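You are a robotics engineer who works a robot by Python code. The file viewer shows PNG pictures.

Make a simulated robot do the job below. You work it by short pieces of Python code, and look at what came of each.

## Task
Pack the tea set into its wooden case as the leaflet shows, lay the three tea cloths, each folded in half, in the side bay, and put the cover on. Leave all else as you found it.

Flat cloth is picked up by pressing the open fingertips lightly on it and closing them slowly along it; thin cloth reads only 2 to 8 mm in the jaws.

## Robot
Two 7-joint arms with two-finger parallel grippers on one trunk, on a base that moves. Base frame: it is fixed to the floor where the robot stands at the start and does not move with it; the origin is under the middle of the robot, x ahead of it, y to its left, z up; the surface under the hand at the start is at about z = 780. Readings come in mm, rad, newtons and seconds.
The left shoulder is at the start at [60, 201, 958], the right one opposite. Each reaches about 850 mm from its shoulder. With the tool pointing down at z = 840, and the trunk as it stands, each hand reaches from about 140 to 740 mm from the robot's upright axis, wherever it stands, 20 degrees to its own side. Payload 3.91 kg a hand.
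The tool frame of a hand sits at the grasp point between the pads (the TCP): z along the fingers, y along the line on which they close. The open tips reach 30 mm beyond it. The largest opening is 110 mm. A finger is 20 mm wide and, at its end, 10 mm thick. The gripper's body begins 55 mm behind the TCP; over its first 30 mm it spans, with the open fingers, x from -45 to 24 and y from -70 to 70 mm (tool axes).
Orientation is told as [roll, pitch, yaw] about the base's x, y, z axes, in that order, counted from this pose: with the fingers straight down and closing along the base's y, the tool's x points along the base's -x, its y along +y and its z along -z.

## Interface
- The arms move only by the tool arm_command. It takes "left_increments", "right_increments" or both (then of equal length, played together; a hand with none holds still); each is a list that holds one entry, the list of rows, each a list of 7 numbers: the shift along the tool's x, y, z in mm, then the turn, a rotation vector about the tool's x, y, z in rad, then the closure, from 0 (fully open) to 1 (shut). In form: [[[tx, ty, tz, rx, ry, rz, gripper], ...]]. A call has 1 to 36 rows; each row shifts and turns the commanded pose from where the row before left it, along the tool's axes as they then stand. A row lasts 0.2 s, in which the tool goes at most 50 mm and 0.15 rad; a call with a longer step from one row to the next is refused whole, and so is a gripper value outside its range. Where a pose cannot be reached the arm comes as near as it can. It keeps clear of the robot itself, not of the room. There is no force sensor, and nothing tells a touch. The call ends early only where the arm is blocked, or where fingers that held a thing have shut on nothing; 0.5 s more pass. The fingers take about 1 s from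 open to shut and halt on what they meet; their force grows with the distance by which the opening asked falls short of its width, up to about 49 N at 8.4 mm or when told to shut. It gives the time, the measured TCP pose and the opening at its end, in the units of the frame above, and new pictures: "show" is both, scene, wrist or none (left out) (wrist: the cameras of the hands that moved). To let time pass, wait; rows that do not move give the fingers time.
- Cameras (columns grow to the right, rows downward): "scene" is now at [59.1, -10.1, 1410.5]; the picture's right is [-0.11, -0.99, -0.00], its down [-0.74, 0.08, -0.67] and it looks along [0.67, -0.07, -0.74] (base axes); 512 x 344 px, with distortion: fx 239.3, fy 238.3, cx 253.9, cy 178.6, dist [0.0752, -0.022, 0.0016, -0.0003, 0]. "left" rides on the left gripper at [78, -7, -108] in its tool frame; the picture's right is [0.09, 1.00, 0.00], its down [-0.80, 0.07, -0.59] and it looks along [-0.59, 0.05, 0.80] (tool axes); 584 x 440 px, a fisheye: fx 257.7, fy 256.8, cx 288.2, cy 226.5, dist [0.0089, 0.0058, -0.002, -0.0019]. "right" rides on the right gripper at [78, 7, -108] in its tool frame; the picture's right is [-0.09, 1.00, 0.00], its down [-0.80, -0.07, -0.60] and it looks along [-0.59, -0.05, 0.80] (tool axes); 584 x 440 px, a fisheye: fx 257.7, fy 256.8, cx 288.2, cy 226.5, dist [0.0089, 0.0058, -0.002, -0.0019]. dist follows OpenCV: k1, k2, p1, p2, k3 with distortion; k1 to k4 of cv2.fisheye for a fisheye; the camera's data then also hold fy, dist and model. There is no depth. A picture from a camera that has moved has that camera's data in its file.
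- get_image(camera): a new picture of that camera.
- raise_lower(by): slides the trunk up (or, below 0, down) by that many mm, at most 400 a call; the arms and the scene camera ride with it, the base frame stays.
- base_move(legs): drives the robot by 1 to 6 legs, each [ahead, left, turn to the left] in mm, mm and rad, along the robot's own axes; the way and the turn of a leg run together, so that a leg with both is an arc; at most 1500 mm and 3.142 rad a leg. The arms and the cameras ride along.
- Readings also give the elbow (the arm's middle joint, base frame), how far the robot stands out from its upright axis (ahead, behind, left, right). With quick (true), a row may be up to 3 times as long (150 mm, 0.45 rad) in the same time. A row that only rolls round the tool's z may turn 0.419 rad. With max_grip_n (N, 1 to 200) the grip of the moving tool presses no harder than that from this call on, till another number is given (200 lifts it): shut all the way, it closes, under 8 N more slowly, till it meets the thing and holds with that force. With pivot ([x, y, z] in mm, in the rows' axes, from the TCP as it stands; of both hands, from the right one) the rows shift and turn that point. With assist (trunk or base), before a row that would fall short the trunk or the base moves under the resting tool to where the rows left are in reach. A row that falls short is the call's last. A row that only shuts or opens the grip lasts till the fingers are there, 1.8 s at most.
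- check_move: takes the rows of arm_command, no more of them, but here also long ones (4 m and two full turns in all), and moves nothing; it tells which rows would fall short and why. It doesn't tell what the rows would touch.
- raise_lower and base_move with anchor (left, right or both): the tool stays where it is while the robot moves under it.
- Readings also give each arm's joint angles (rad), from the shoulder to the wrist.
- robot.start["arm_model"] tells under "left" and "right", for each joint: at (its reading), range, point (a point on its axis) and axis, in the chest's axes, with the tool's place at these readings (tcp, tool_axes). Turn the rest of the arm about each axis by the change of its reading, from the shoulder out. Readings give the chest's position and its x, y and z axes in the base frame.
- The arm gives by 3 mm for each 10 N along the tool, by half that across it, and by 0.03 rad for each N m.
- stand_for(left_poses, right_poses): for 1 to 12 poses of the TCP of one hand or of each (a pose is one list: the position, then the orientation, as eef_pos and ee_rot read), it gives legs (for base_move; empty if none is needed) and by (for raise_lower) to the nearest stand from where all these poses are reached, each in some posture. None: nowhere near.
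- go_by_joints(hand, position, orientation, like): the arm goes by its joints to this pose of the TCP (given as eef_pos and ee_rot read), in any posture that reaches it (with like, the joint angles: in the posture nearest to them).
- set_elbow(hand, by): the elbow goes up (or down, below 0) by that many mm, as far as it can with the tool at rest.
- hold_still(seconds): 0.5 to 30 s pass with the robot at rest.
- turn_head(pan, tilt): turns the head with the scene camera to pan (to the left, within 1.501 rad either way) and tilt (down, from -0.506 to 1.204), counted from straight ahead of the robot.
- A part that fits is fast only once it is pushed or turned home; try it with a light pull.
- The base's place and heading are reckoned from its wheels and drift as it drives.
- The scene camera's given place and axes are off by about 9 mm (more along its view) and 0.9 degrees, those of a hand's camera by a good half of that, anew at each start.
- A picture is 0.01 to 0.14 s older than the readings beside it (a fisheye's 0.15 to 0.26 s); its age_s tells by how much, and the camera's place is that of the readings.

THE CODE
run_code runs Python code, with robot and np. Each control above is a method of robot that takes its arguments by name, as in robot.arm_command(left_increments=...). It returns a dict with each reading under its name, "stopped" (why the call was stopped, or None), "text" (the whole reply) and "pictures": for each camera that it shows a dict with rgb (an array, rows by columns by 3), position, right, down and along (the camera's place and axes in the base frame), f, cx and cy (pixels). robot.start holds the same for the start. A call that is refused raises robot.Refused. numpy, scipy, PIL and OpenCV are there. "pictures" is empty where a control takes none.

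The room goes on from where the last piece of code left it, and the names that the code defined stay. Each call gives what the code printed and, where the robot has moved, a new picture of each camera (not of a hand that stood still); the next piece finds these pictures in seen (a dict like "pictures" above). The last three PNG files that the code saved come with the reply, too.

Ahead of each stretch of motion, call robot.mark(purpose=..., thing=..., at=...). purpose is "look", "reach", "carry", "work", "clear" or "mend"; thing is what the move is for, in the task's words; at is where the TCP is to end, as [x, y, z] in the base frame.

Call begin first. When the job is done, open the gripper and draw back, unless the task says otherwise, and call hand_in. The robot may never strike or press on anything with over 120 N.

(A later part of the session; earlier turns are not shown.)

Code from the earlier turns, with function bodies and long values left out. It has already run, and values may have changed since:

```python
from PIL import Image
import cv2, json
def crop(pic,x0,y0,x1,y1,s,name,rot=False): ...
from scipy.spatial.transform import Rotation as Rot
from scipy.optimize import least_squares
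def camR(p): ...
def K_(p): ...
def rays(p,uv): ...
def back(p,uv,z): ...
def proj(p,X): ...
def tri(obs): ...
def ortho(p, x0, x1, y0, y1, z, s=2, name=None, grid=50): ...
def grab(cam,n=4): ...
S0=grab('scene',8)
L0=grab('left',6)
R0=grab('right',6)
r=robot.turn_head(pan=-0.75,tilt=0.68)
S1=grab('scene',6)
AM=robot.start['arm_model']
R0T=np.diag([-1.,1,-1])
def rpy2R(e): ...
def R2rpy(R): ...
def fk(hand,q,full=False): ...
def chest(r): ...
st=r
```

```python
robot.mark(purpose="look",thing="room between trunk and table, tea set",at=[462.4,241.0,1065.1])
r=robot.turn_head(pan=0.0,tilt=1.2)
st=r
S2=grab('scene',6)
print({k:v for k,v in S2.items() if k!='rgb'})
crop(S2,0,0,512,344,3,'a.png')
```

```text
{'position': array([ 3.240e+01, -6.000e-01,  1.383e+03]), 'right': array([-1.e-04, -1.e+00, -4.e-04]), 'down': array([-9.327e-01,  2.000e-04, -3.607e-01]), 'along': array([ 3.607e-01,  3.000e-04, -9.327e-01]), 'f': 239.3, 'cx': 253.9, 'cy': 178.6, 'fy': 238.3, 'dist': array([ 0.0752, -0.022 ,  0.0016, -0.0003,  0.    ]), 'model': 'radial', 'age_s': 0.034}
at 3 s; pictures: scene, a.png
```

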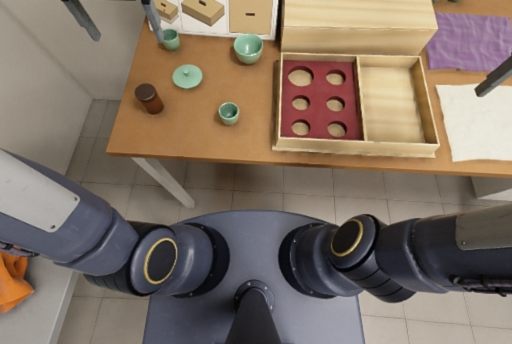

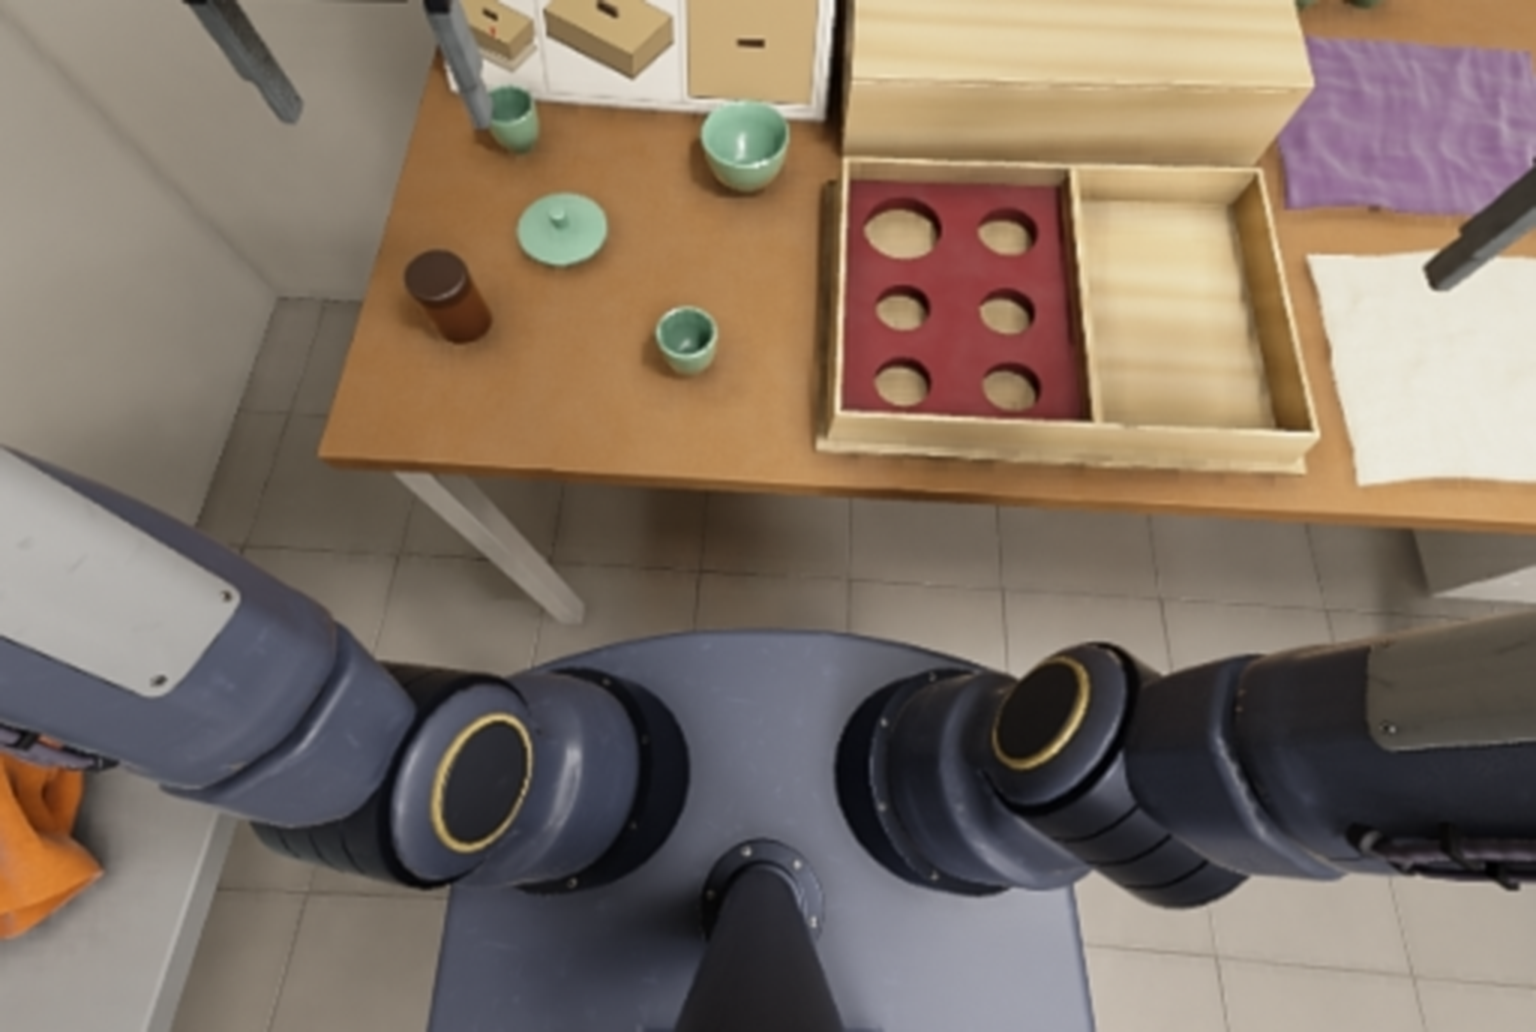

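```python
print(np.round(back(S2,np.array([[760,630],[650,638],[540,664],[450,885],[430,1030],[880,638],[975,665],[1075,885],[1092,1030]])/3-1/3,780)))
print('leg',back(S2,np.array([[582,618],[1432,596],[1536,600]])/3-1/3,0))
def show(pic,x0,y0,x1,y1,s,name=None,pts=None,lines=None,tick=10,gain=1.0):
    rgb=pic['rgb']
    M=np.array([[s,0,-x0*s],[0,s,-y0*s]],float)
    im=cv2.warpAffine(np.ascontiguousarray(rgb),M,(int((x1-x0)*s),int((y1-y0)*s)),flags=cv2.INTER_CUBIC)
    if gain!=1: im=np.clip(im*gain,0,255).astype(np.uint8)
    if tick:
        for x in range(int(np.ceil(x0/tick)*tick),int(x1),tick):
            c=int((x-x0)*s); cv2.line(im,(c,0),(c,8),(0,0,255),1); cv2.putText(im,str(x),(c+2,20),0,0.4,(0,0,255),1)
        for y in range(int(np.ceil(y0/tick)*tick),int(y1),tick):
            c=int((y-y0)*s); cv2.line(im,(0,c),(8,c),(0,0,255),1); cv2.putText(im,str(y),(10,c+4),0,0.4,(0,0,255),1)
    for L in (lines or []):
        q=((np.array(L)-[x0,y0])*s*16).astype(np.int32); cv2.polylines(im,[q],False,(0,255,255),1,cv2.LINE_AA,4)
    for p in (pts if pts is not None else []):
        cv2.circle(im,(int((p[0]-x0)*s),int((p[1]-y0)*s)),2,(255,0,0),-1)
    if name: Image.fromarray(im).save(name)
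    return im
def tool(r,h): return np.array(r[h+'_eef_pos'],float),rpy2R(r[h+'_ee_rot'])
def fingerlines(pic,P,R,gap):
    Ls=[]
    for s in(1,-1):
        y=s*gap/2
        for L in ([[10,y,-40],[10,y,30],[-10,y,30],[-10,y,-40]],[[10,y,30],[10,y+10*s,30],[10,y+10*s,10]]):
            L=np.array(L,float); L=np.concatenate([np.linspace(L[i],L[i+1],10) for i in range(len(L)-1)])
            Ls.append(proj(pic,P+L@R.T))
    return Ls
for pic,h,n in((L0,'left','a.png'),(R0,'right','b.png')):
    P_,R_=tool(robot.start,h); Ls=fingerlines(pic,P_,R_,110.2)
    a=show(pic,150,160,230,250,9,lines=Ls); b=show(pic,355,160,435,250,9,lines=Ls)
    Image.fromarray(np.hstack([a,b])).save(n)
    print(h,R_.T@(pic['position']-P_),R_.T@camR(pic))
```

```text
[[ 180.    2.  780.]
 [ 173.   95.  780.]
 [ 151.  186.  780.]
 [ -12.  231.  780.]
 [-100.  229.  780.]
 [ 173. -100.  780.]
 [ 150. -178.  780.]
 [ -12. -232.  780.]
 [-100. -227.  780.]]
leg [[  395.50192161   355.37590146     0.        ]
 [  446.67746131 -1283.15762732     0.        ]
 [  440.21764875 -1468.11966521     0.        ]]
left [  78.08862099   -7.19403961 -108.75864594] [[ 0.09027875 -0.80015469 -0.59296056]
 [ 0.99591594  0.07318428  0.05287248]
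 [ 0.00108923 -0.59531213  0.80349379]]
right [  77.41764545    6.         -108.7453823 ] [[-8.75954735e-02 -7.99545640e-01 -5.94183307e-01]
 [ 9.96156117e-01 -7.02137242e-02 -5.23738875e-02]
 [ 1.55490483e-04 -5.96487051e-01  8.02622684e-01]]
at 3 s; pictures: a.png, b.png
```

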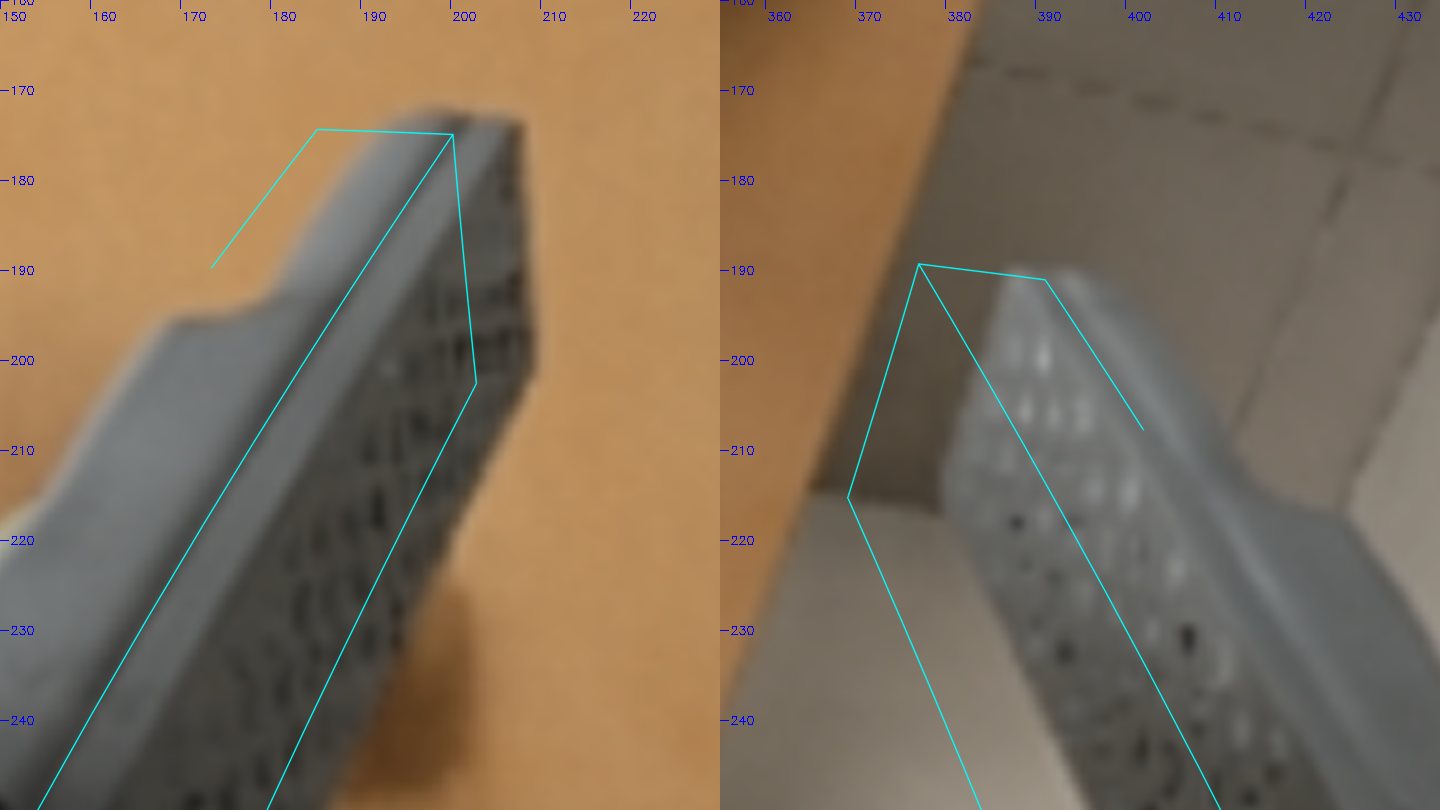

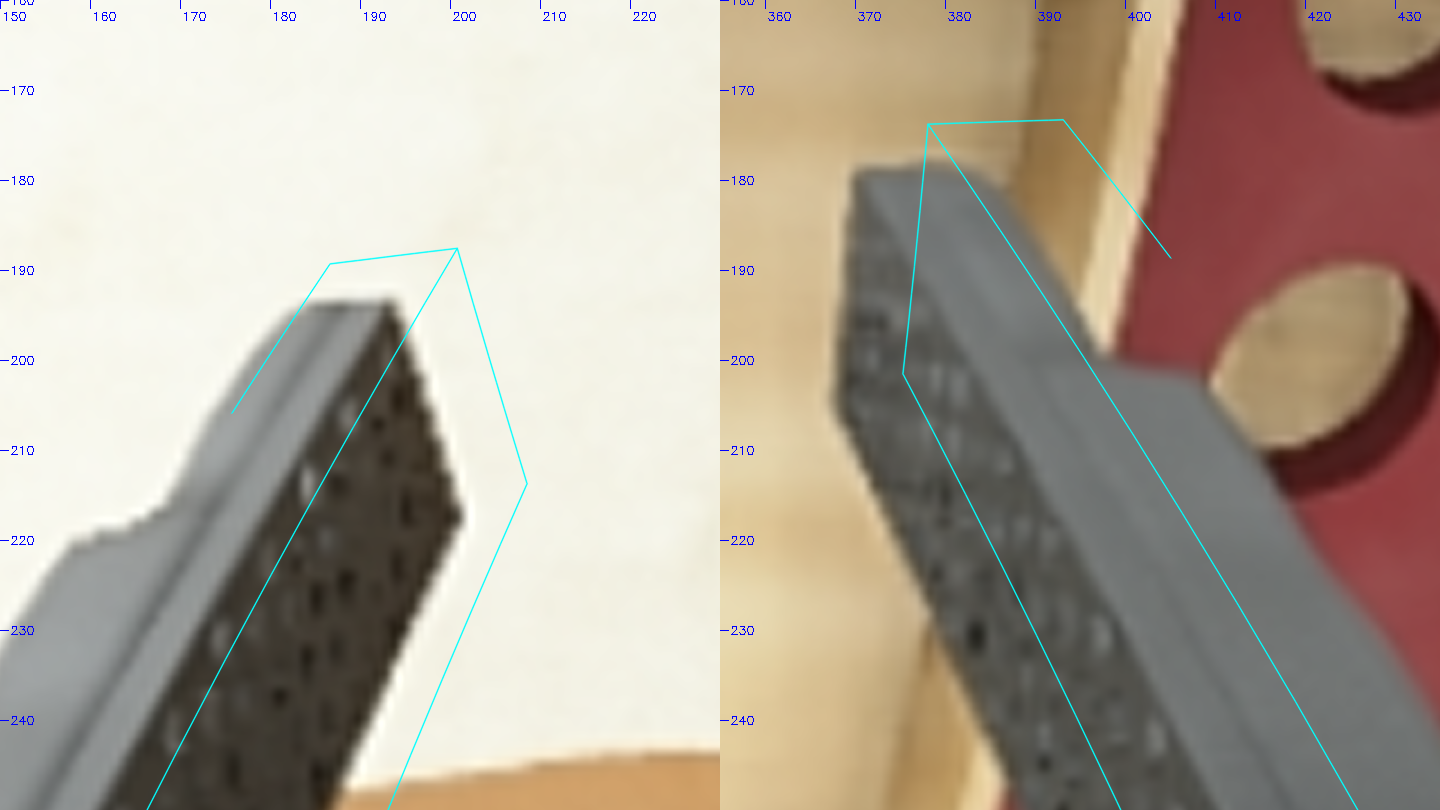

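```python
show(S2,265,40,445,165,8,'a.png')
show(R0,260,95,530,285,5.5,'b.png')
show(L0,0,40,150,240,5.5,'c.png');
```

```text
at 3 s; pictures: a.png, b.png, c.png
```

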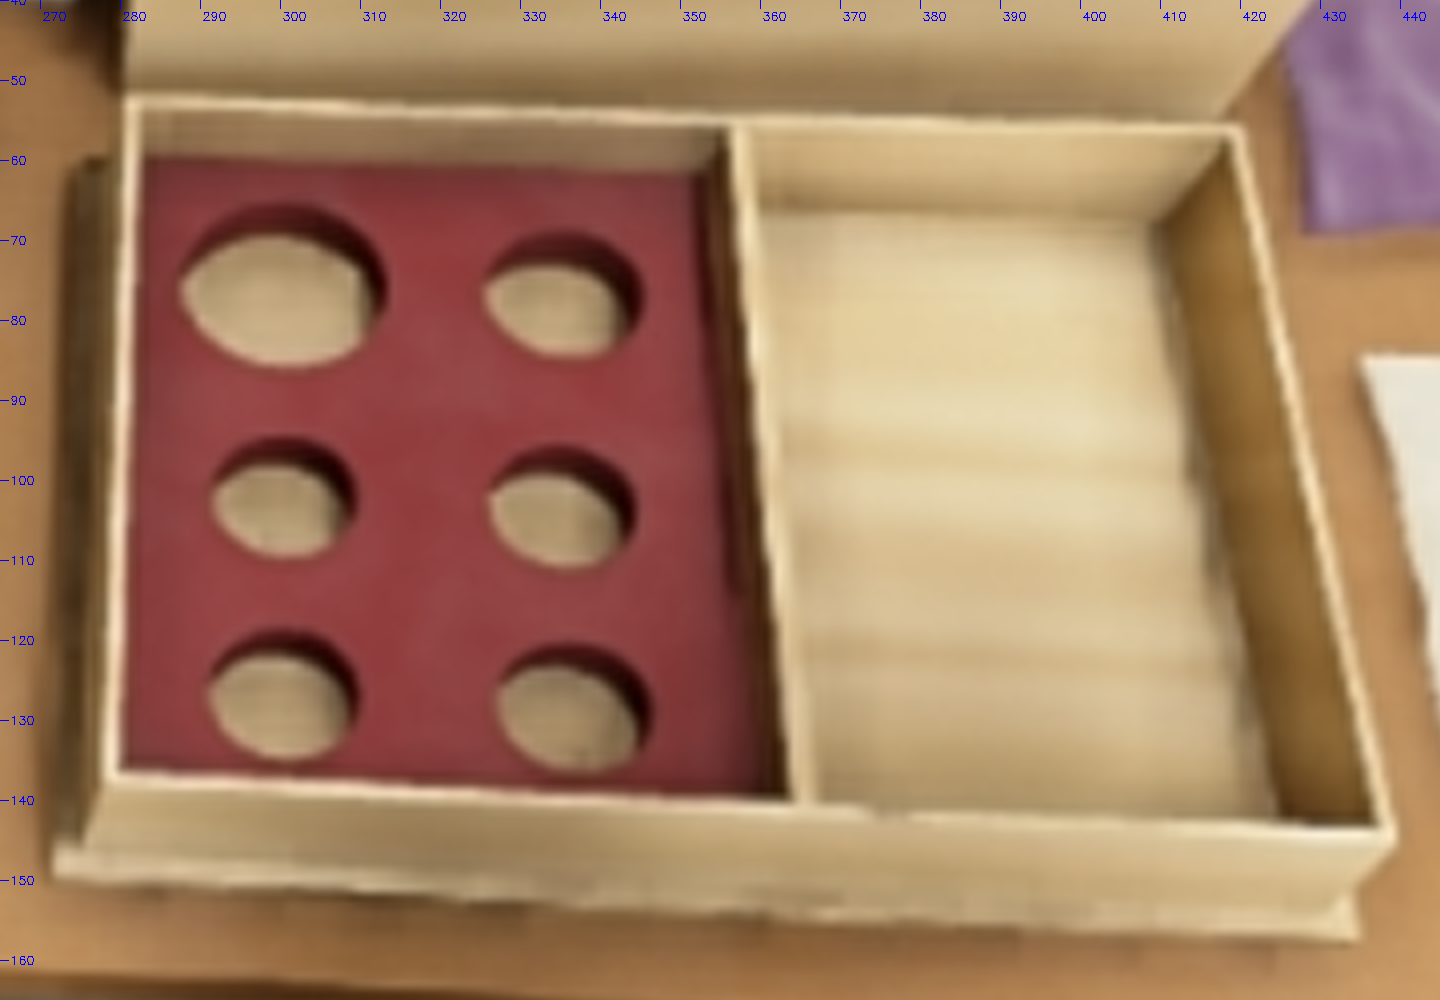

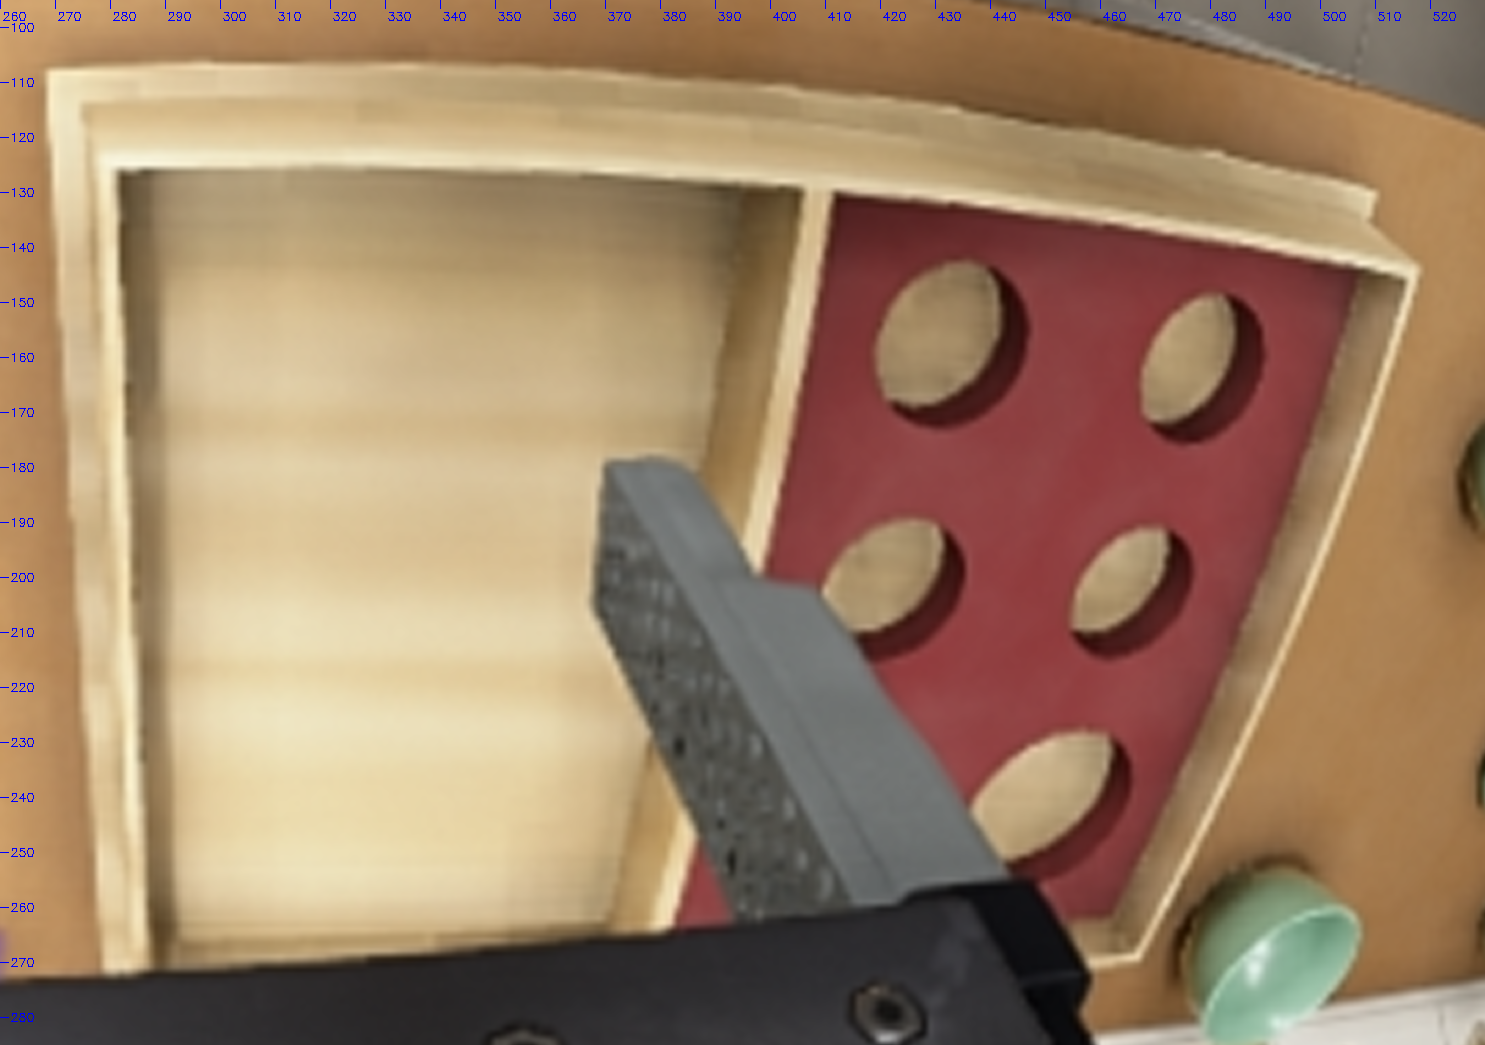

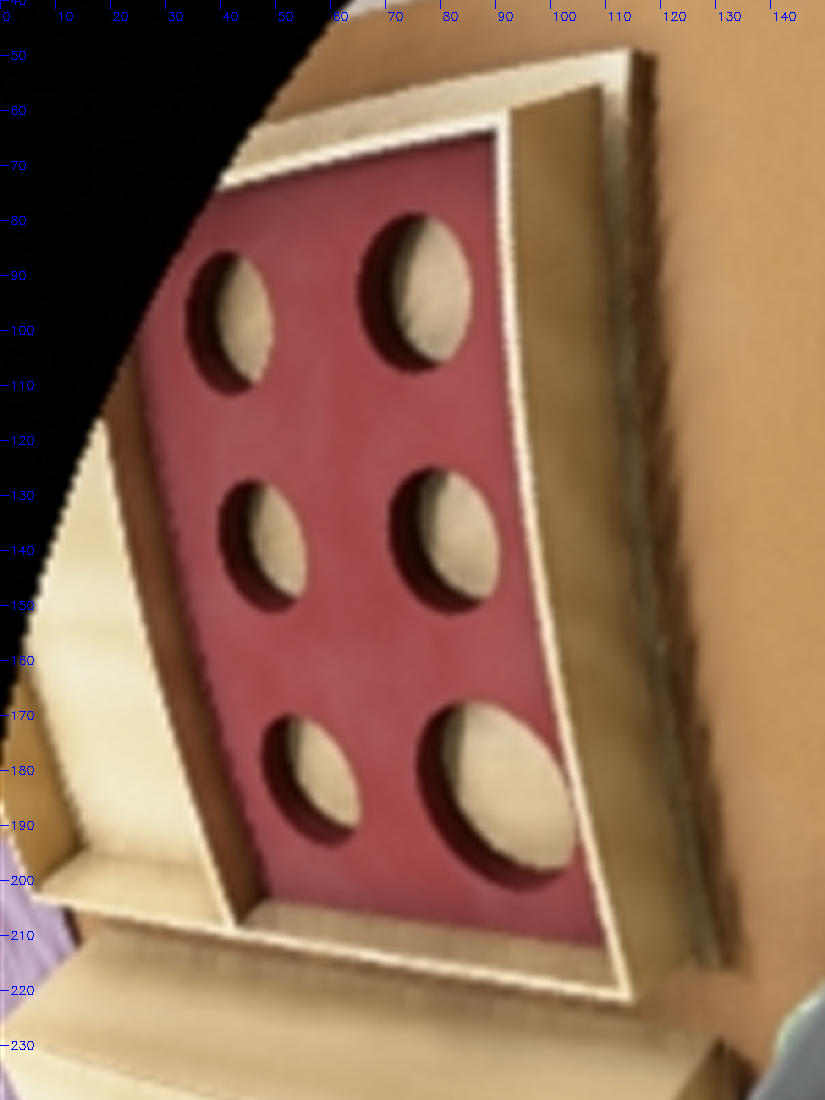

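```python
from scipy.ndimage import map_coordinates, gaussian_filter, gaussian_filter1d
def Rz(a): c,s=np.cos(a),np.sin(a); return np.array([[c,-s,0],[s,c,0],[0,0,1.]])
PAR={}; PRI={}
def par(n,v,sig=None):
    PAR[n]=np.atleast_1d(np.array(v,float)); PRI[n]=(PAR[n].copy(),np.broadcast_to(np.array(sig if sig is not None else 1e3,float),PAR[n].shape).copy())
par('m_scene',np.zeros(6),[6,6,9,.01,.01,.01]); par('m_left',np.zeros(6),[4,4,4,.006,.006,.006]); par('m_right',np.zeros(6),[4,4,4,.006,.006,.006])
par('B0',np.zeros(3),1e-6)
VIEWS={}
def addview(name,pic,cam,stand,r=None):
    v=dict(pic=pic,cam=cam,stand=stand)
    if cam!='scene': v['tool']=tool(r,cam); v['gap']=r[cam+'_finger_gap']
    par('v_'+name,np.zeros(6),[.6,.6,.6,.0012,.0012,.0012] if cam!='scene' else [1,1,1,.002,.002,.002])
    VIEWS[name]=v
BC={'B0':np.zeros(3)}
def Bmap(stand,Q=None):
    b=(Q or PAR)[stand]; R=Rz(b[2]); c=BC[stand]; return R,c-R@c+np.array([b[0],b[1],0])
def cam(name,Q=None,nostand=False):
    Q=Q or PAR; v=VIEWS[name]; p=dict(v['pic'])
    if 'R' not in v: v['R']=camR(p)
    R=v['R']; m=Q['m_'+v['cam']]+(0 if nostand else Q['v_'+name])
    pos=p['position']+R@m[:3]; R=R@Rot.from_rotvec(m[3:]).as_matrix()
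    if not nostand:
        RB,tB=Bmap(v['stand'],Q); pos=RB@pos+tB; R=RB@R
    p.update(position=pos,right=R[:,0],down=R[:,1],along=R[:,2]); return p
addview('S0',S0,'scene','B0'); addview('S1',S1,'scene','B0'); addview('S2',S2,'scene','B0')
addview('L0',L0,'left','B0',robot.start); addview('R0',R0,'right','B0',robot.start)
# observations: dict(view, f(Q)->Nx3, uv, n or None, sig, local)
OBS={}
def ptobs(key,view,f,uv,sig=0.5,local=False): OBS[key]=dict(view=view,f=f,uv=np.array(uv,float).reshape(-1,2),n=None,sig=sig,local=local)
def tips(view,uv):
    P,R=VIEWS[view]['tool']; g=VIEWS[view]['gap']/2
    ptobs(view+'tips',view,lambda Q:P+np.array([[Q['fin'][0],-g,Q['fin'][1]],[-Q['fin'][0],-g,Q['fin'][1]],[Q['fin'][0],g,Q['fin'][1]],[-Q['fin'][0],g,Q['fin'][1]]])@R.T,uv,0.6,True)
par('fin',[10,30],[.5,.5])
tips('L0',[(208.2,173.3),(209.4,201.5),(386.8,189.4),(379.3,215)])
tips('R0',[(193.7,193.2),(201.3,217.8),(369.7,178.9),(367.3,205)])
par('zt',780,3)
par('case',[505,-280,-0.058]); par('cdim',[152,210,835,5,-20,10,788,806])  # half x, half y (wall centre), top z, thickness, divider y, ledge, floor z, insert z
def C2W(Q,X): c=Q['case']; return np.array(X,float)@Rz(c[2]).T+[c[0],c[1],0]
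def cpt(sx,sy): return lambda Q:C2W(Q,[[sx*Q['cdim'][0],(sy*Q['cdim'][1] if sy else Q['cdim'][4]),Q['cdim'][2]]])
for v,sx,sy,uv in [('S2',-1,1,(278.8,136.5)),('R0',-1,1,(516.7,144.5)),('L0',-1,1,(91.3,61.8)),('S2',1,1,(281.6,52.6)),('R0',1,1,(466.9,269.2)),('L0',1,1,(113.6,221.1)),
  ('S2',-1,-1,(438.5,144.4)),('R0',-1,-1,(279.6,124.5)),('S2',1,-1,(419.5,56.3)),('L0',1,-1,(6,202.7)),('S2',-1,0,(365.8,141.2)),('R0',-1,0,(409.1,128.3)),('S2',1,0,(357.5,55.1)),('L0',1,0,(41.8,208.7))]:
    ptobs(f'{v}c{sx}{sy}',v,cpt(sx,sy),uv,0.7)
def resid(Q,keys=None,detail=False):
    cams={}; out={}
    for k in (keys if keys is not None else OBS):
        o=OBS[k]; ck=(o['view'],o['local'])
        if ck not in cams: cams[ck]=cam(o['view'],Q,o['local'])
        d=proj(cams[ck],o['f'](Q))-o['uv']
        out[k]=(d.ravel() if o['n'] is None else (d*o['n']).sum(1))
    if detail: return out
    r=np.concatenate([out[k]/OBS[k]['sig'] for k in out])
    return np.sign(r)*np.sqrt(2*2.25*(np.sqrt(1+r*r/2.25)-1))
def solve(names=None,keys=None,verbose=True,nfev=15):
    names=names or [n for n in PAR if n!='B0']
    sz=[len(PAR[n]) for n in names]; ix=np.cumsum([0]+sz)
    def un(x):
        Q=dict(PAR); Q.update({n:x[ix[i]:ix[i+1]] for i,n in enumerate(names)}); return Q
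    x0=np.concatenate([PAR[n] for n in names]); mu=np.concatenate([PRI[n][0] for n in names]); sg=np.concatenate([PRI[n][1] for n in names])
    s=least_squares(lambda x:np.r_[resid(un(x),keys),(x-mu)/sg],x0,x_scale='jac',max_nfev=nfev,diff_step=None)
    PAR.update({n:s.x[ix[i]:ix[i+1]].copy() for i,n in enumerate(names)})
    cov=np.linalg.pinv(s.jac.T@s.jac,rcond=1e-16); sd=np.sqrt(np.abs(np.diag(cov)))
    if verbose:
        print('cost',round(s.cost,1),'n',len(s.fun))
        for i,n in enumerate(names):
            if not n.startswith('v_') and (verbose is True or n in verbose): print(n,np.round(PAR[n],4 if n[0] in 'mB' or n in('case','cover') else 1),'+-',np.round(sd[ix[i]:ix[i+1]],3 if n[0] in 'mB' or n in('case','cover') else 1))
np.set_printoptions(suppress=True,linewidth=160)
solve()
print({k:np.round(v,1) for k,v in resid(PAR,detail=True).items()})
ortho(cam('S2'),320,720,-520,-30,806,s=2.5,name='a.png');
```

```text
cost 8.3 n 106
m_scene [ 1.2296 -2.1683  2.0498 -0.0053 -0.0005 -0.0023] +- [3.951 3.814 4.427 0.005 0.005 0.004]
m_left [-5.519   0.1295  3.0503 -0.0002 -0.0009 -0.0067] +- [0.674 0.831 0.715 0.005 0.004 0.002]
m_right [ 5.113  -1.7616 -0.9208  0.007   0.0007  0.0012] +- [0.849 0.801 0.703 0.004 0.005 0.003]
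fin [ 9.7 30. ] +- [0.2 0.5]
zt [780.] +- [3.]
case [ 500.3631 -277.1388   -0.0618] +- [1.702 1.243 0.003]
cdim [146.3 201.7 826.4   5.  -24.3  10.  788.  806. ] +- [   0.8    0.8    2.3 1000.     1.1 1000.  1000.  1000. ]
{'L0tips': array([-0.4, -0. ,  0.4, -0.7,  0.3,  0.4, -0.5,  0.1]), 'R0tips': array([-0.1, -0.1,  0.2,  0.1, -0.1, -0.2,  0.1,  0.4]), 'S2c-11': array([-0.2,  0. ]), 'R0c-11': array([0.2, 0.2]), 'L0c-11': array([-0.5,  0.2]), 'S2c11': array([0.1, 0. ]), 'R0c11': array([-0.3, -0.3]), 'L0c11': array([ 0.6, -0.3]), 'S2c-1-1': array([ 0.1, -0.2]), 'R0c-1-1': array([ 0.1, -0.2]), 'S2c1-1': array([-0.1,  0.4]), 'L0c1-1': array([-0.3,  0.2]), 'S2c-10': array([ 0.2, -0.3]), 'R0c-10': array([-0. , -0.2]), 'S2c10': array([-0.1,  0.1]), 'L0c10': array([0.2, 0.5])}
at 3 s; pictures: a.png
```

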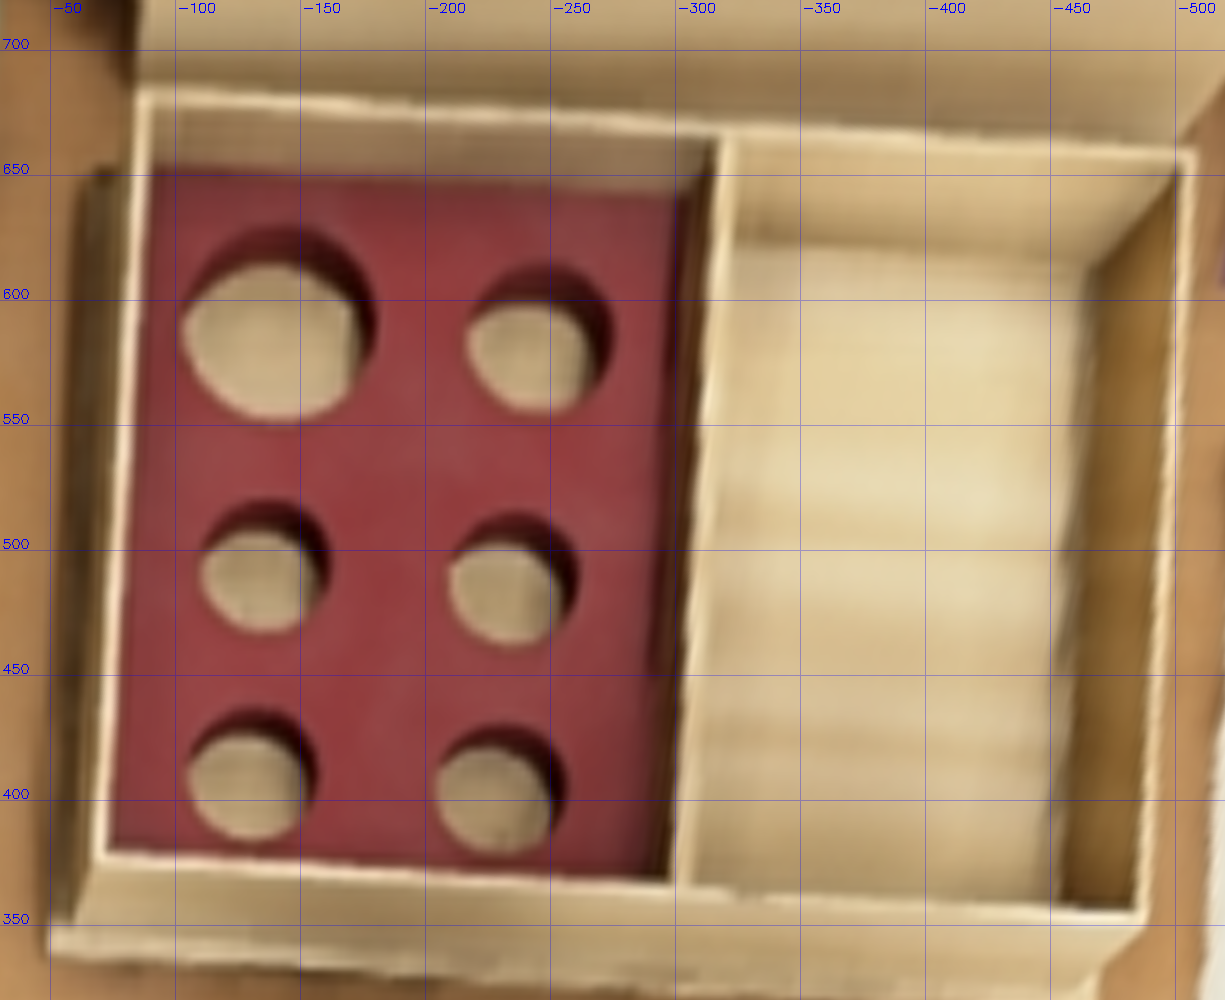

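```python
def gripmask(view):
    v=VIEWS[view]; H,W=v['pic']['rgb'].shape[:2]
    if 'mask' in v: return v['mask']
    m=np.zeros((H,W),np.uint8)
    if v['cam']!='scene':
        c=cam(view,nostand=True); P,R=v['tool']; g=v['gap']/2
        def box(x0,x1,y0,y1,z0,z1):
            pts=np.array([[x,y,z] for x in np.linspace(x0,x1,4) for y in np.linspace(y0,y1,4) for z in np.linspace(z0,z1,4)])
            cv2.fillConvexPoly(m,cv2.convexHull(proj(c,P+pts@R.T).astype(np.int32)),1)
        for s in(1,-1): box(-10,10,s*g,s*(g+11),-5,30); box(-11,11,s*g,s*(g+20),-60,10)
        for y in range(-80,80,20): box(-45,26,y,y+20,-100,-55)
        m[300:]=1
        yy,xx=np.mgrid[:H,:W]; m[np.hypot(xx-288,yy-226)>282]=1
        m=cv2.dilate(m,np.ones((7,7),np.uint8))
    m[:3]=1;m[-3:]=1;m[:,:3]=1;m[:,-3:]=1
    v['mask']=m; return m
def labof(view):
    v=VIEWS[view]
    if 'lab' not in v: v['lab']=cv2.cvtColor(v['pic']['rgb'].astype(np.float32)/255,cv2.COLOR_RGB2Lab)
    return v['lab']
def edgeobs(key,view,f,ts,mode='edge',w=2.5,sig=0.7,minstr=3.0,keep=None):
    c=cam(view); ts=np.array(ts,float); uv=proj(c,f(PAR,ts)); tg=proj(c,f(PAR,ts+1e-3))-uv
    tg/=np.linalg.norm(tg,axis=1)[:,None]; n=np.stack([tg[:,1],-tg[:,0]],1)
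    m=gripmask(view); H,W=m.shape
    ok=(uv[:,0]>3)&(uv[:,0]<W-4)&(uv[:,1]>3)&(uv[:,1]<H-4)&((f(PAR,ts)-c['position'])@c['along']>0)
    ok[ok]&=m[uv[ok,1].astype(int),uv[ok,0].astype(int)]==0
    if keep is not None: ok&=keep(uv,f(PAR,ts),c)
    if ok.sum()<2: OBS.pop(key,None); return 0
    ts,uv,n,tg=ts[ok],uv[ok],n[ok],tg[ok]
    s=np.arange(-w-2,w+2.01,0.1); lab=labof(view)
    prof=0
    for d in(-.7,0,.7):
        pp=uv[:,None]+n[:,None]*s[None,:,None]+tg[:,None]*d
        prof=prof+np.stack([map_coordinates(lab[...,i],[pp[...,1],pp[...,0]],order=1) for i in range(3)],-1)/3
    if mode=='edge': sc=np.linalg.norm(gaussian_filter1d(prof,6,axis=1,order=1),axis=2)*10
    elif mode=='ridge': sc=-gaussian_filter1d(prof[...,0],9,axis=1,order=2)*100
    elif mode=='ab': sc=np.linalg.norm(gaussian_filter1d(prof[...,1:],6,axis=1,order=1),axis=2)*10
    elif mode in('+','-'): sc=gaussian_filter1d(prof[...,0],6,axis=1,order=1)*10*(1 if mode=='+' else -1)
    ins=np.abs(s)<=w; sc=sc[:,ins]; si=s[ins]; j=sc.argmax(1)
    ok=(j>0)&(j<len(si)-1)&(sc.max(1)>minstr)
    if ok.sum()<2: OBS.pop(key,None); return 0
    tt=ts[ok]
    OBS[key]=dict(view=view,f=lambda Q:f(Q,tt),uv=(uv+n*si[j][:,None])[ok],n=n[ok],sig=sig,local=False)
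    return ok.sum()
def circ(n): # x,y,z,r
    return lambda Q,t:np.stack([Q[n][0]+Q[n][3]*np.cos(t),Q[n][1]+Q[n][3]*np.sin(t),np.full(len(t),Q[n][2])],1)
def hole(i,zi=7): return lambda Q,t:C2W(Q,np.stack([Q[f'h{i}'][0]+Q[f'h{i}'][2]*np.cos(t),Q[f'h{i}'][1]+Q[f'h{i}'][2]*np.sin(t),np.full(len(t),Q['cdim'][zi])],1))
def W2C(X): c=PAR['case']; return (np.array(X,float)-[c[0],c[1],0])@Rz(c[2])
for i,(x,y,r) in enumerate([(590.5,-141.5,39),(585,-246,30),(493.5,-136,26.5),(488.5,-235.5,26.5),(410,-131,26.5),(404.5,-230.5,26.5)]):
    q=W2C([x,y,0]); par(f'h{i}',[q[0],q[1],r])
def cline(k):
    def f(Q,t):
        a,b,z,th,dv,lg,zf,zi=Q['cdim']; o=np.ones(len(t))
        X={'F':(-a*o,b*t,z*o),'B':(a*o,b*t,z*o),'L':(a*t,b*o,z*o),'R':(a*t,-b*o,z*o),'D':(a*t,dv*o,z*o)}[k]
        return C2W(Q,np.stack(X,1))
    return f
TH=np.linspace(0,2*np.pi,28,endpoint=False)
def caseobs(view,w=2.0,holes=range(6),walls='FBLRD'):
    for i in holes: edgeobs(f'{view}h{i}',view,hole(i),TH,'edge',w)
    for k in walls: edgeobs(f'{view}w{k}',view,cline(k),np.linspace(-.93,.93,16),'ridge',w,sig=1.0,minstr=1.5)
def drawobs(view,x0,y0,x1,y1,s,name,keys=None):
    c=cam(view); im=show(c,x0,y0,x1,y1,s)
    for k,o in OBS.items():
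        if o['view']==view and not o['local']:
            for p in o['uv']: cv2.circle(im,(int((p[0]-x0)*s),int((p[1]-y0)*s)),2,(0,0,255),-1)
            for p in proj(c,o['f'](PAR)): cv2.circle(im,(int((p[0]-x0)*s),int((p[1]-y0)*s)),1,(0,255,0),-1)
    Image.fromarray(im).save(name)
for w in(3,2,1.5):
    for v in VIEWS: caseobs(v,w)
    solve(verbose=(w==1.5))
drawobs('L0',0,40,150,240,5.5,'a.png'); drawobs('R0',260,95,530,285,5.5,'b.png'); drawobs('S0',245,150,425,260,8,'c.png')
```

```text
cost 337.7 n 1124
m_scene [ 2.6036 -5.2933 -2.7939 -0.0094 -0.0043  0.0024] +- [1.949 2.247 1.676 0.003 0.003 0.002]
m_left [-6.4115 -0.3322  3.0379 -0.003   0.0038 -0.0042] +- [0.5   0.632 0.703 0.003 0.003 0.002]
m_right [ 5.9206 -1.3547 -0.8206  0.0096 -0.0038 -0.0005] +- [0.626 0.659 0.687 0.003 0.003 0.002]
fin [ 9.7 29.9] +- [0.2 0.5]
zt [780.] +- [3.]
case [ 502.0839 -277.731    -0.063 ] +- [1.315 0.862 0.002]
cdim [147.4 203.  824.    5.  -23.2  10.  788.  800. ] +- [   0.5    0.5    1.7 1000.     0.4 1000.  1000.     1.7]
h0 [ 81.5 142.7  34.6] +- [0.6 0.5 0.3]
h1 [83.5 36.9 26.1] +- [0.6 0.5 0.3]
h2 [-13.2 141.4  24.6] +- [0.5 0.5 0.2]
h3 [-14.3  42.3  23.5] +- [0.5 0.4 0.2]
h4 [-98.1 141.4  24.8] +- [0.6 0.5 0.2]
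h5 [-97.7  41.5  24.6] +- [0.5 0.4 0.2]
at 3 s; pictures: a.png, b.png, c.png
```

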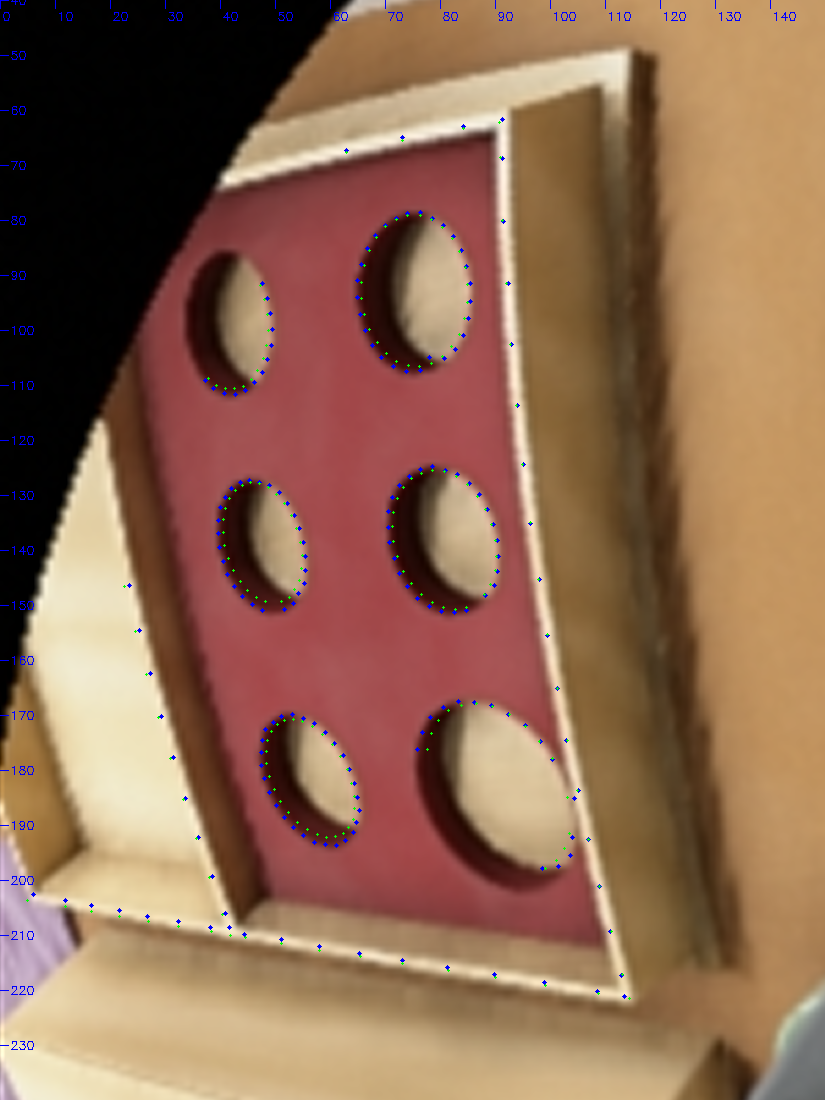

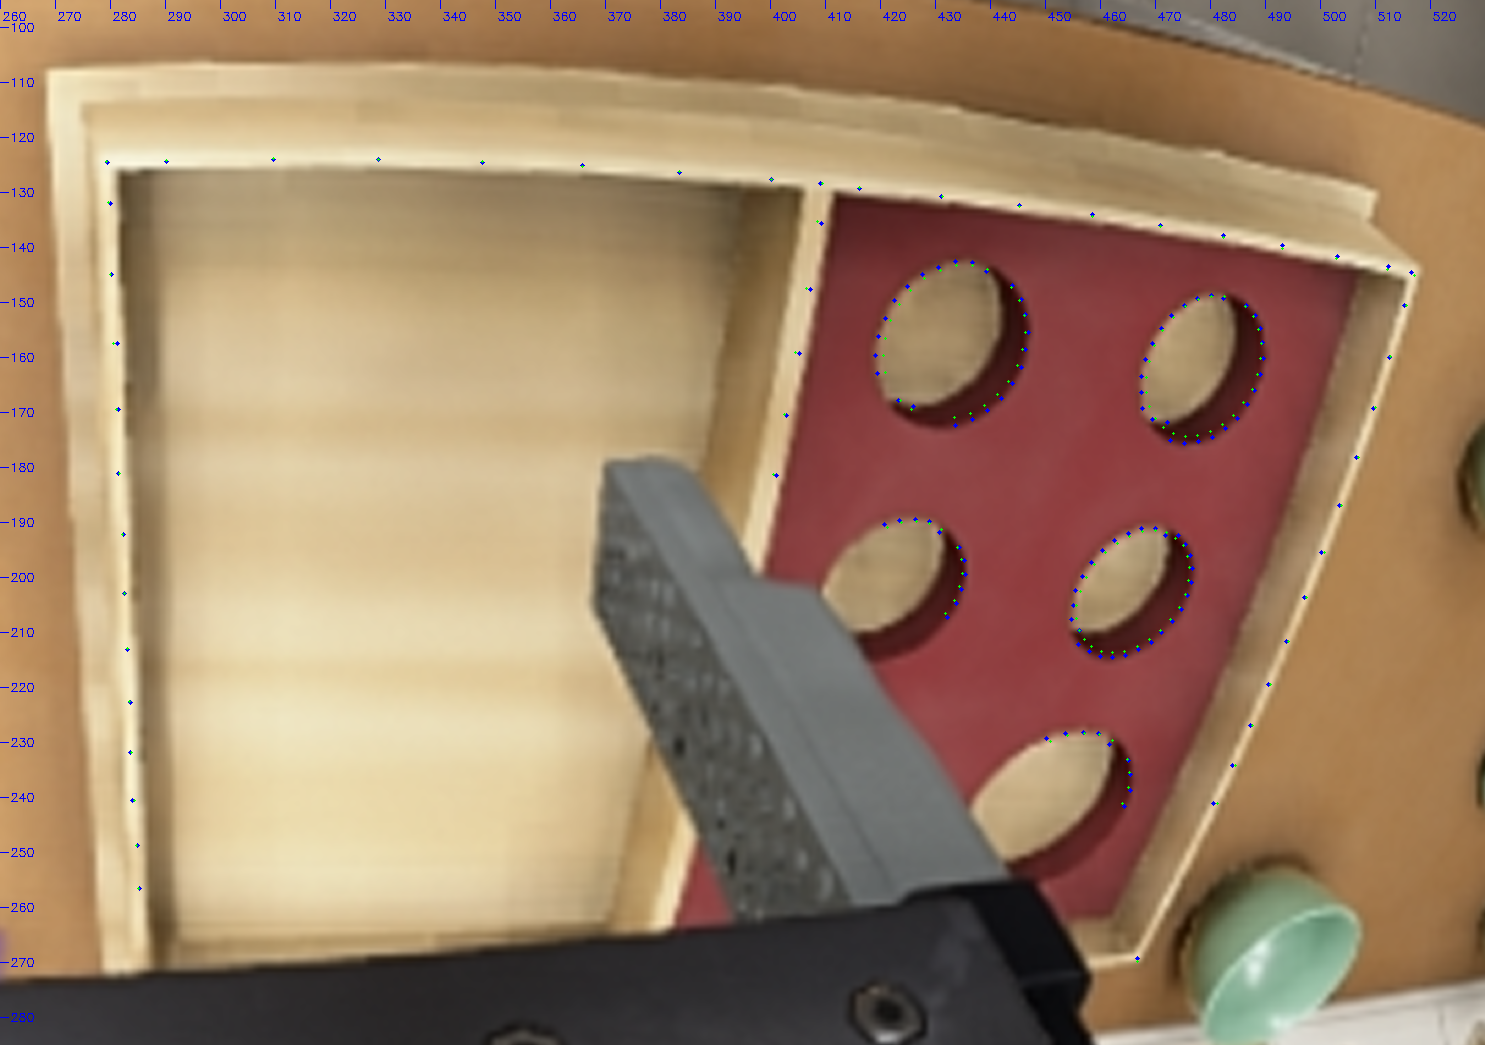

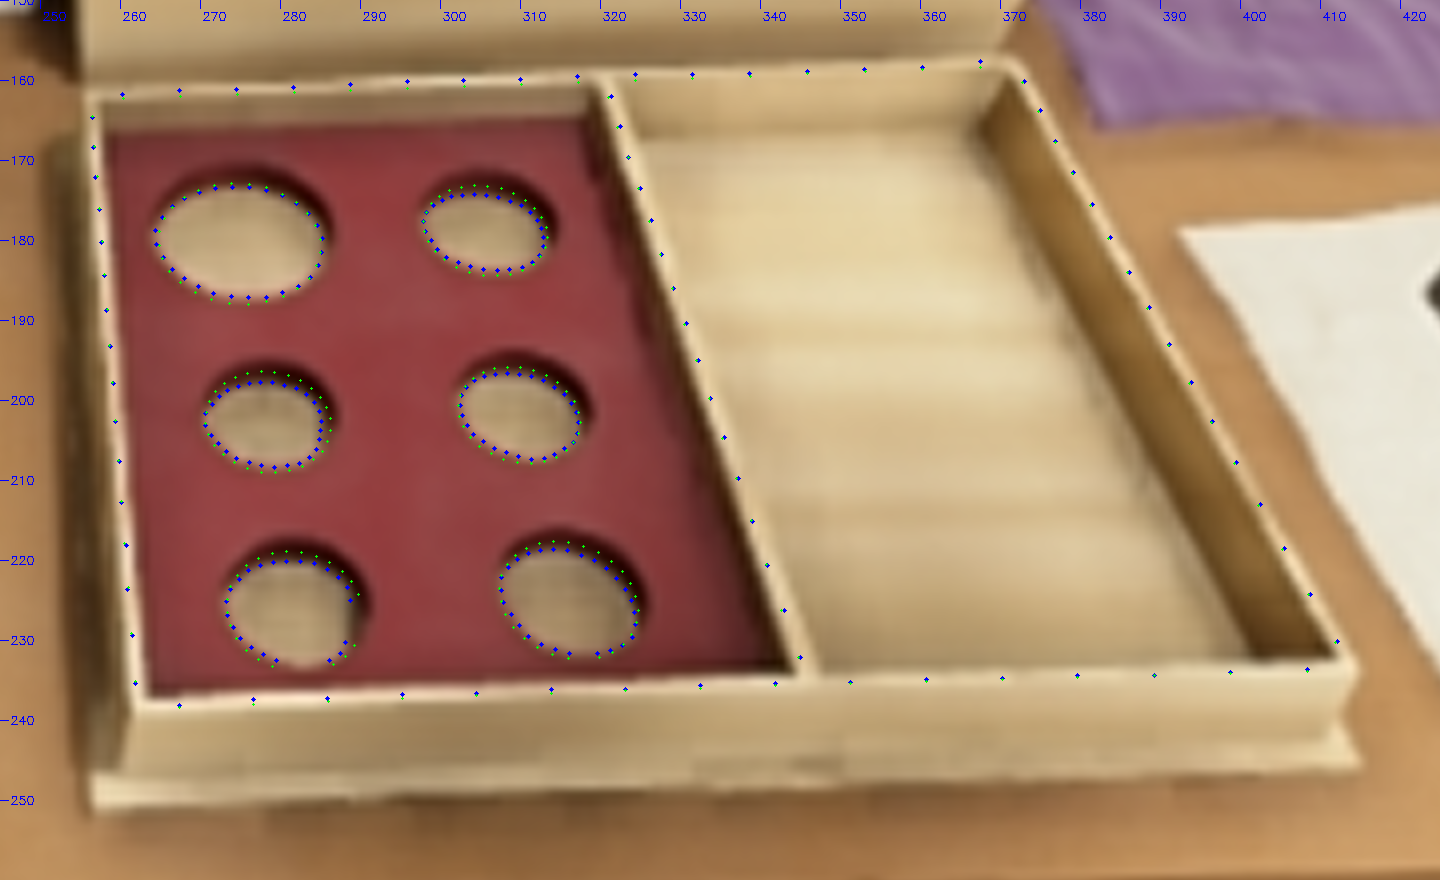

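```python
def holeobs(view,i,w):
    def side(thr,sg):
        def k(uv,X,c):
            cen=C2W(PAR,[PAR[f'h{i}'][0],PAR[f'h{i}'][1],0]); a=(X-cen)[:,:2]; a/=np.linalg.norm(a,axis=1)[:,None]
            b=(X-c['position'])[:,:2]; b/=np.linalg.norm(b,axis=1)[:,None]
            return sg*(a*b).sum(1)>thr
        return k
    OBS.pop(f'{view}h{i}',None)
    edgeobs(f'{view}h{i}n',view,hole(i),TH,'+',w,keep=side(0.15,-1))
    edgeobs(f'{view}h{i}f',view,hole(i),TH,'-',w,keep=side(0.5,1),minstr=1.5)
    edgeobs(f'{view}h{i}b',view,hole(i,6),TH,'+',w,keep=side(0.6,1),sig=1.0)
def caseobs(view,w=2.0,holes=range(6),walls='FBLRD'):
    for i in holes: holeobs(view,i,w)
    for k in walls: edgeobs(f'{view}w{k}',view,cline(k),np.linspace(-.93,.93,16),'ridge',w,sig=1.2,minstr=1.5)
PAR['cdim'][7]=803
for w in(3.5,2,1.5):
    for v in VIEWS: caseobs(v,w)
    solve(verbose=(w==1.5))
drawobs('S0',245,150,425,260,8,'c.png')
show(L0,130,80,380,280,5.5,'a.png')
show(S2,125,20,275,135,9,'b.png');
```

```text
cost 48.4 n 1251
m_scene [ 2.0094 -6.1972 -0.4155 -0.0125 -0.0021 -0.002 ] +- [1.931 2.214 1.721 0.003 0.003 0.002]
m_left [-5.5005  0.9614  3.1125  0.0049 -0.0006 -0.0089] +- [0.496 0.618 0.7   0.003 0.003 0.002]
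m_right [ 4.9676 -1.8355 -1.0301  0.0066  0.0015  0.0003] +- [0.625 0.649 0.688 0.003 0.003 0.002]
fin [ 9.6 29.9] +- [0.2 0.5]
zt [780.] +- [3.]
case [ 499.9951 -277.2005   -0.0602] +- [1.32  0.858 0.002]
cdim [146.4 201.8 826.9   5.  -23.1  10.  787.8 804.2] +- [   0.5    0.5    1.7 1000.     0.5 1000.     1.8    1.7]
h0 [ 85.1 140.   38.3] +- [0.6 0.6 0.3]
h1 [85.2 35.2 29. ] +- [0.6 0.6 0.3]
h2 [-11.8 140.   26. ] +- [0.5 0.5 0.2]
h3 [-11.6  40.2  26.1] +- [0.5 0.5 0.2]
h4 [-95.8 140.   26.1] +- [0.6 0.5 0.2]
h5 [-95.6  39.9  26.2] +- [0.5 0.4 0.2]
at 3 s; pictures: c.png, a.png, b.png
```

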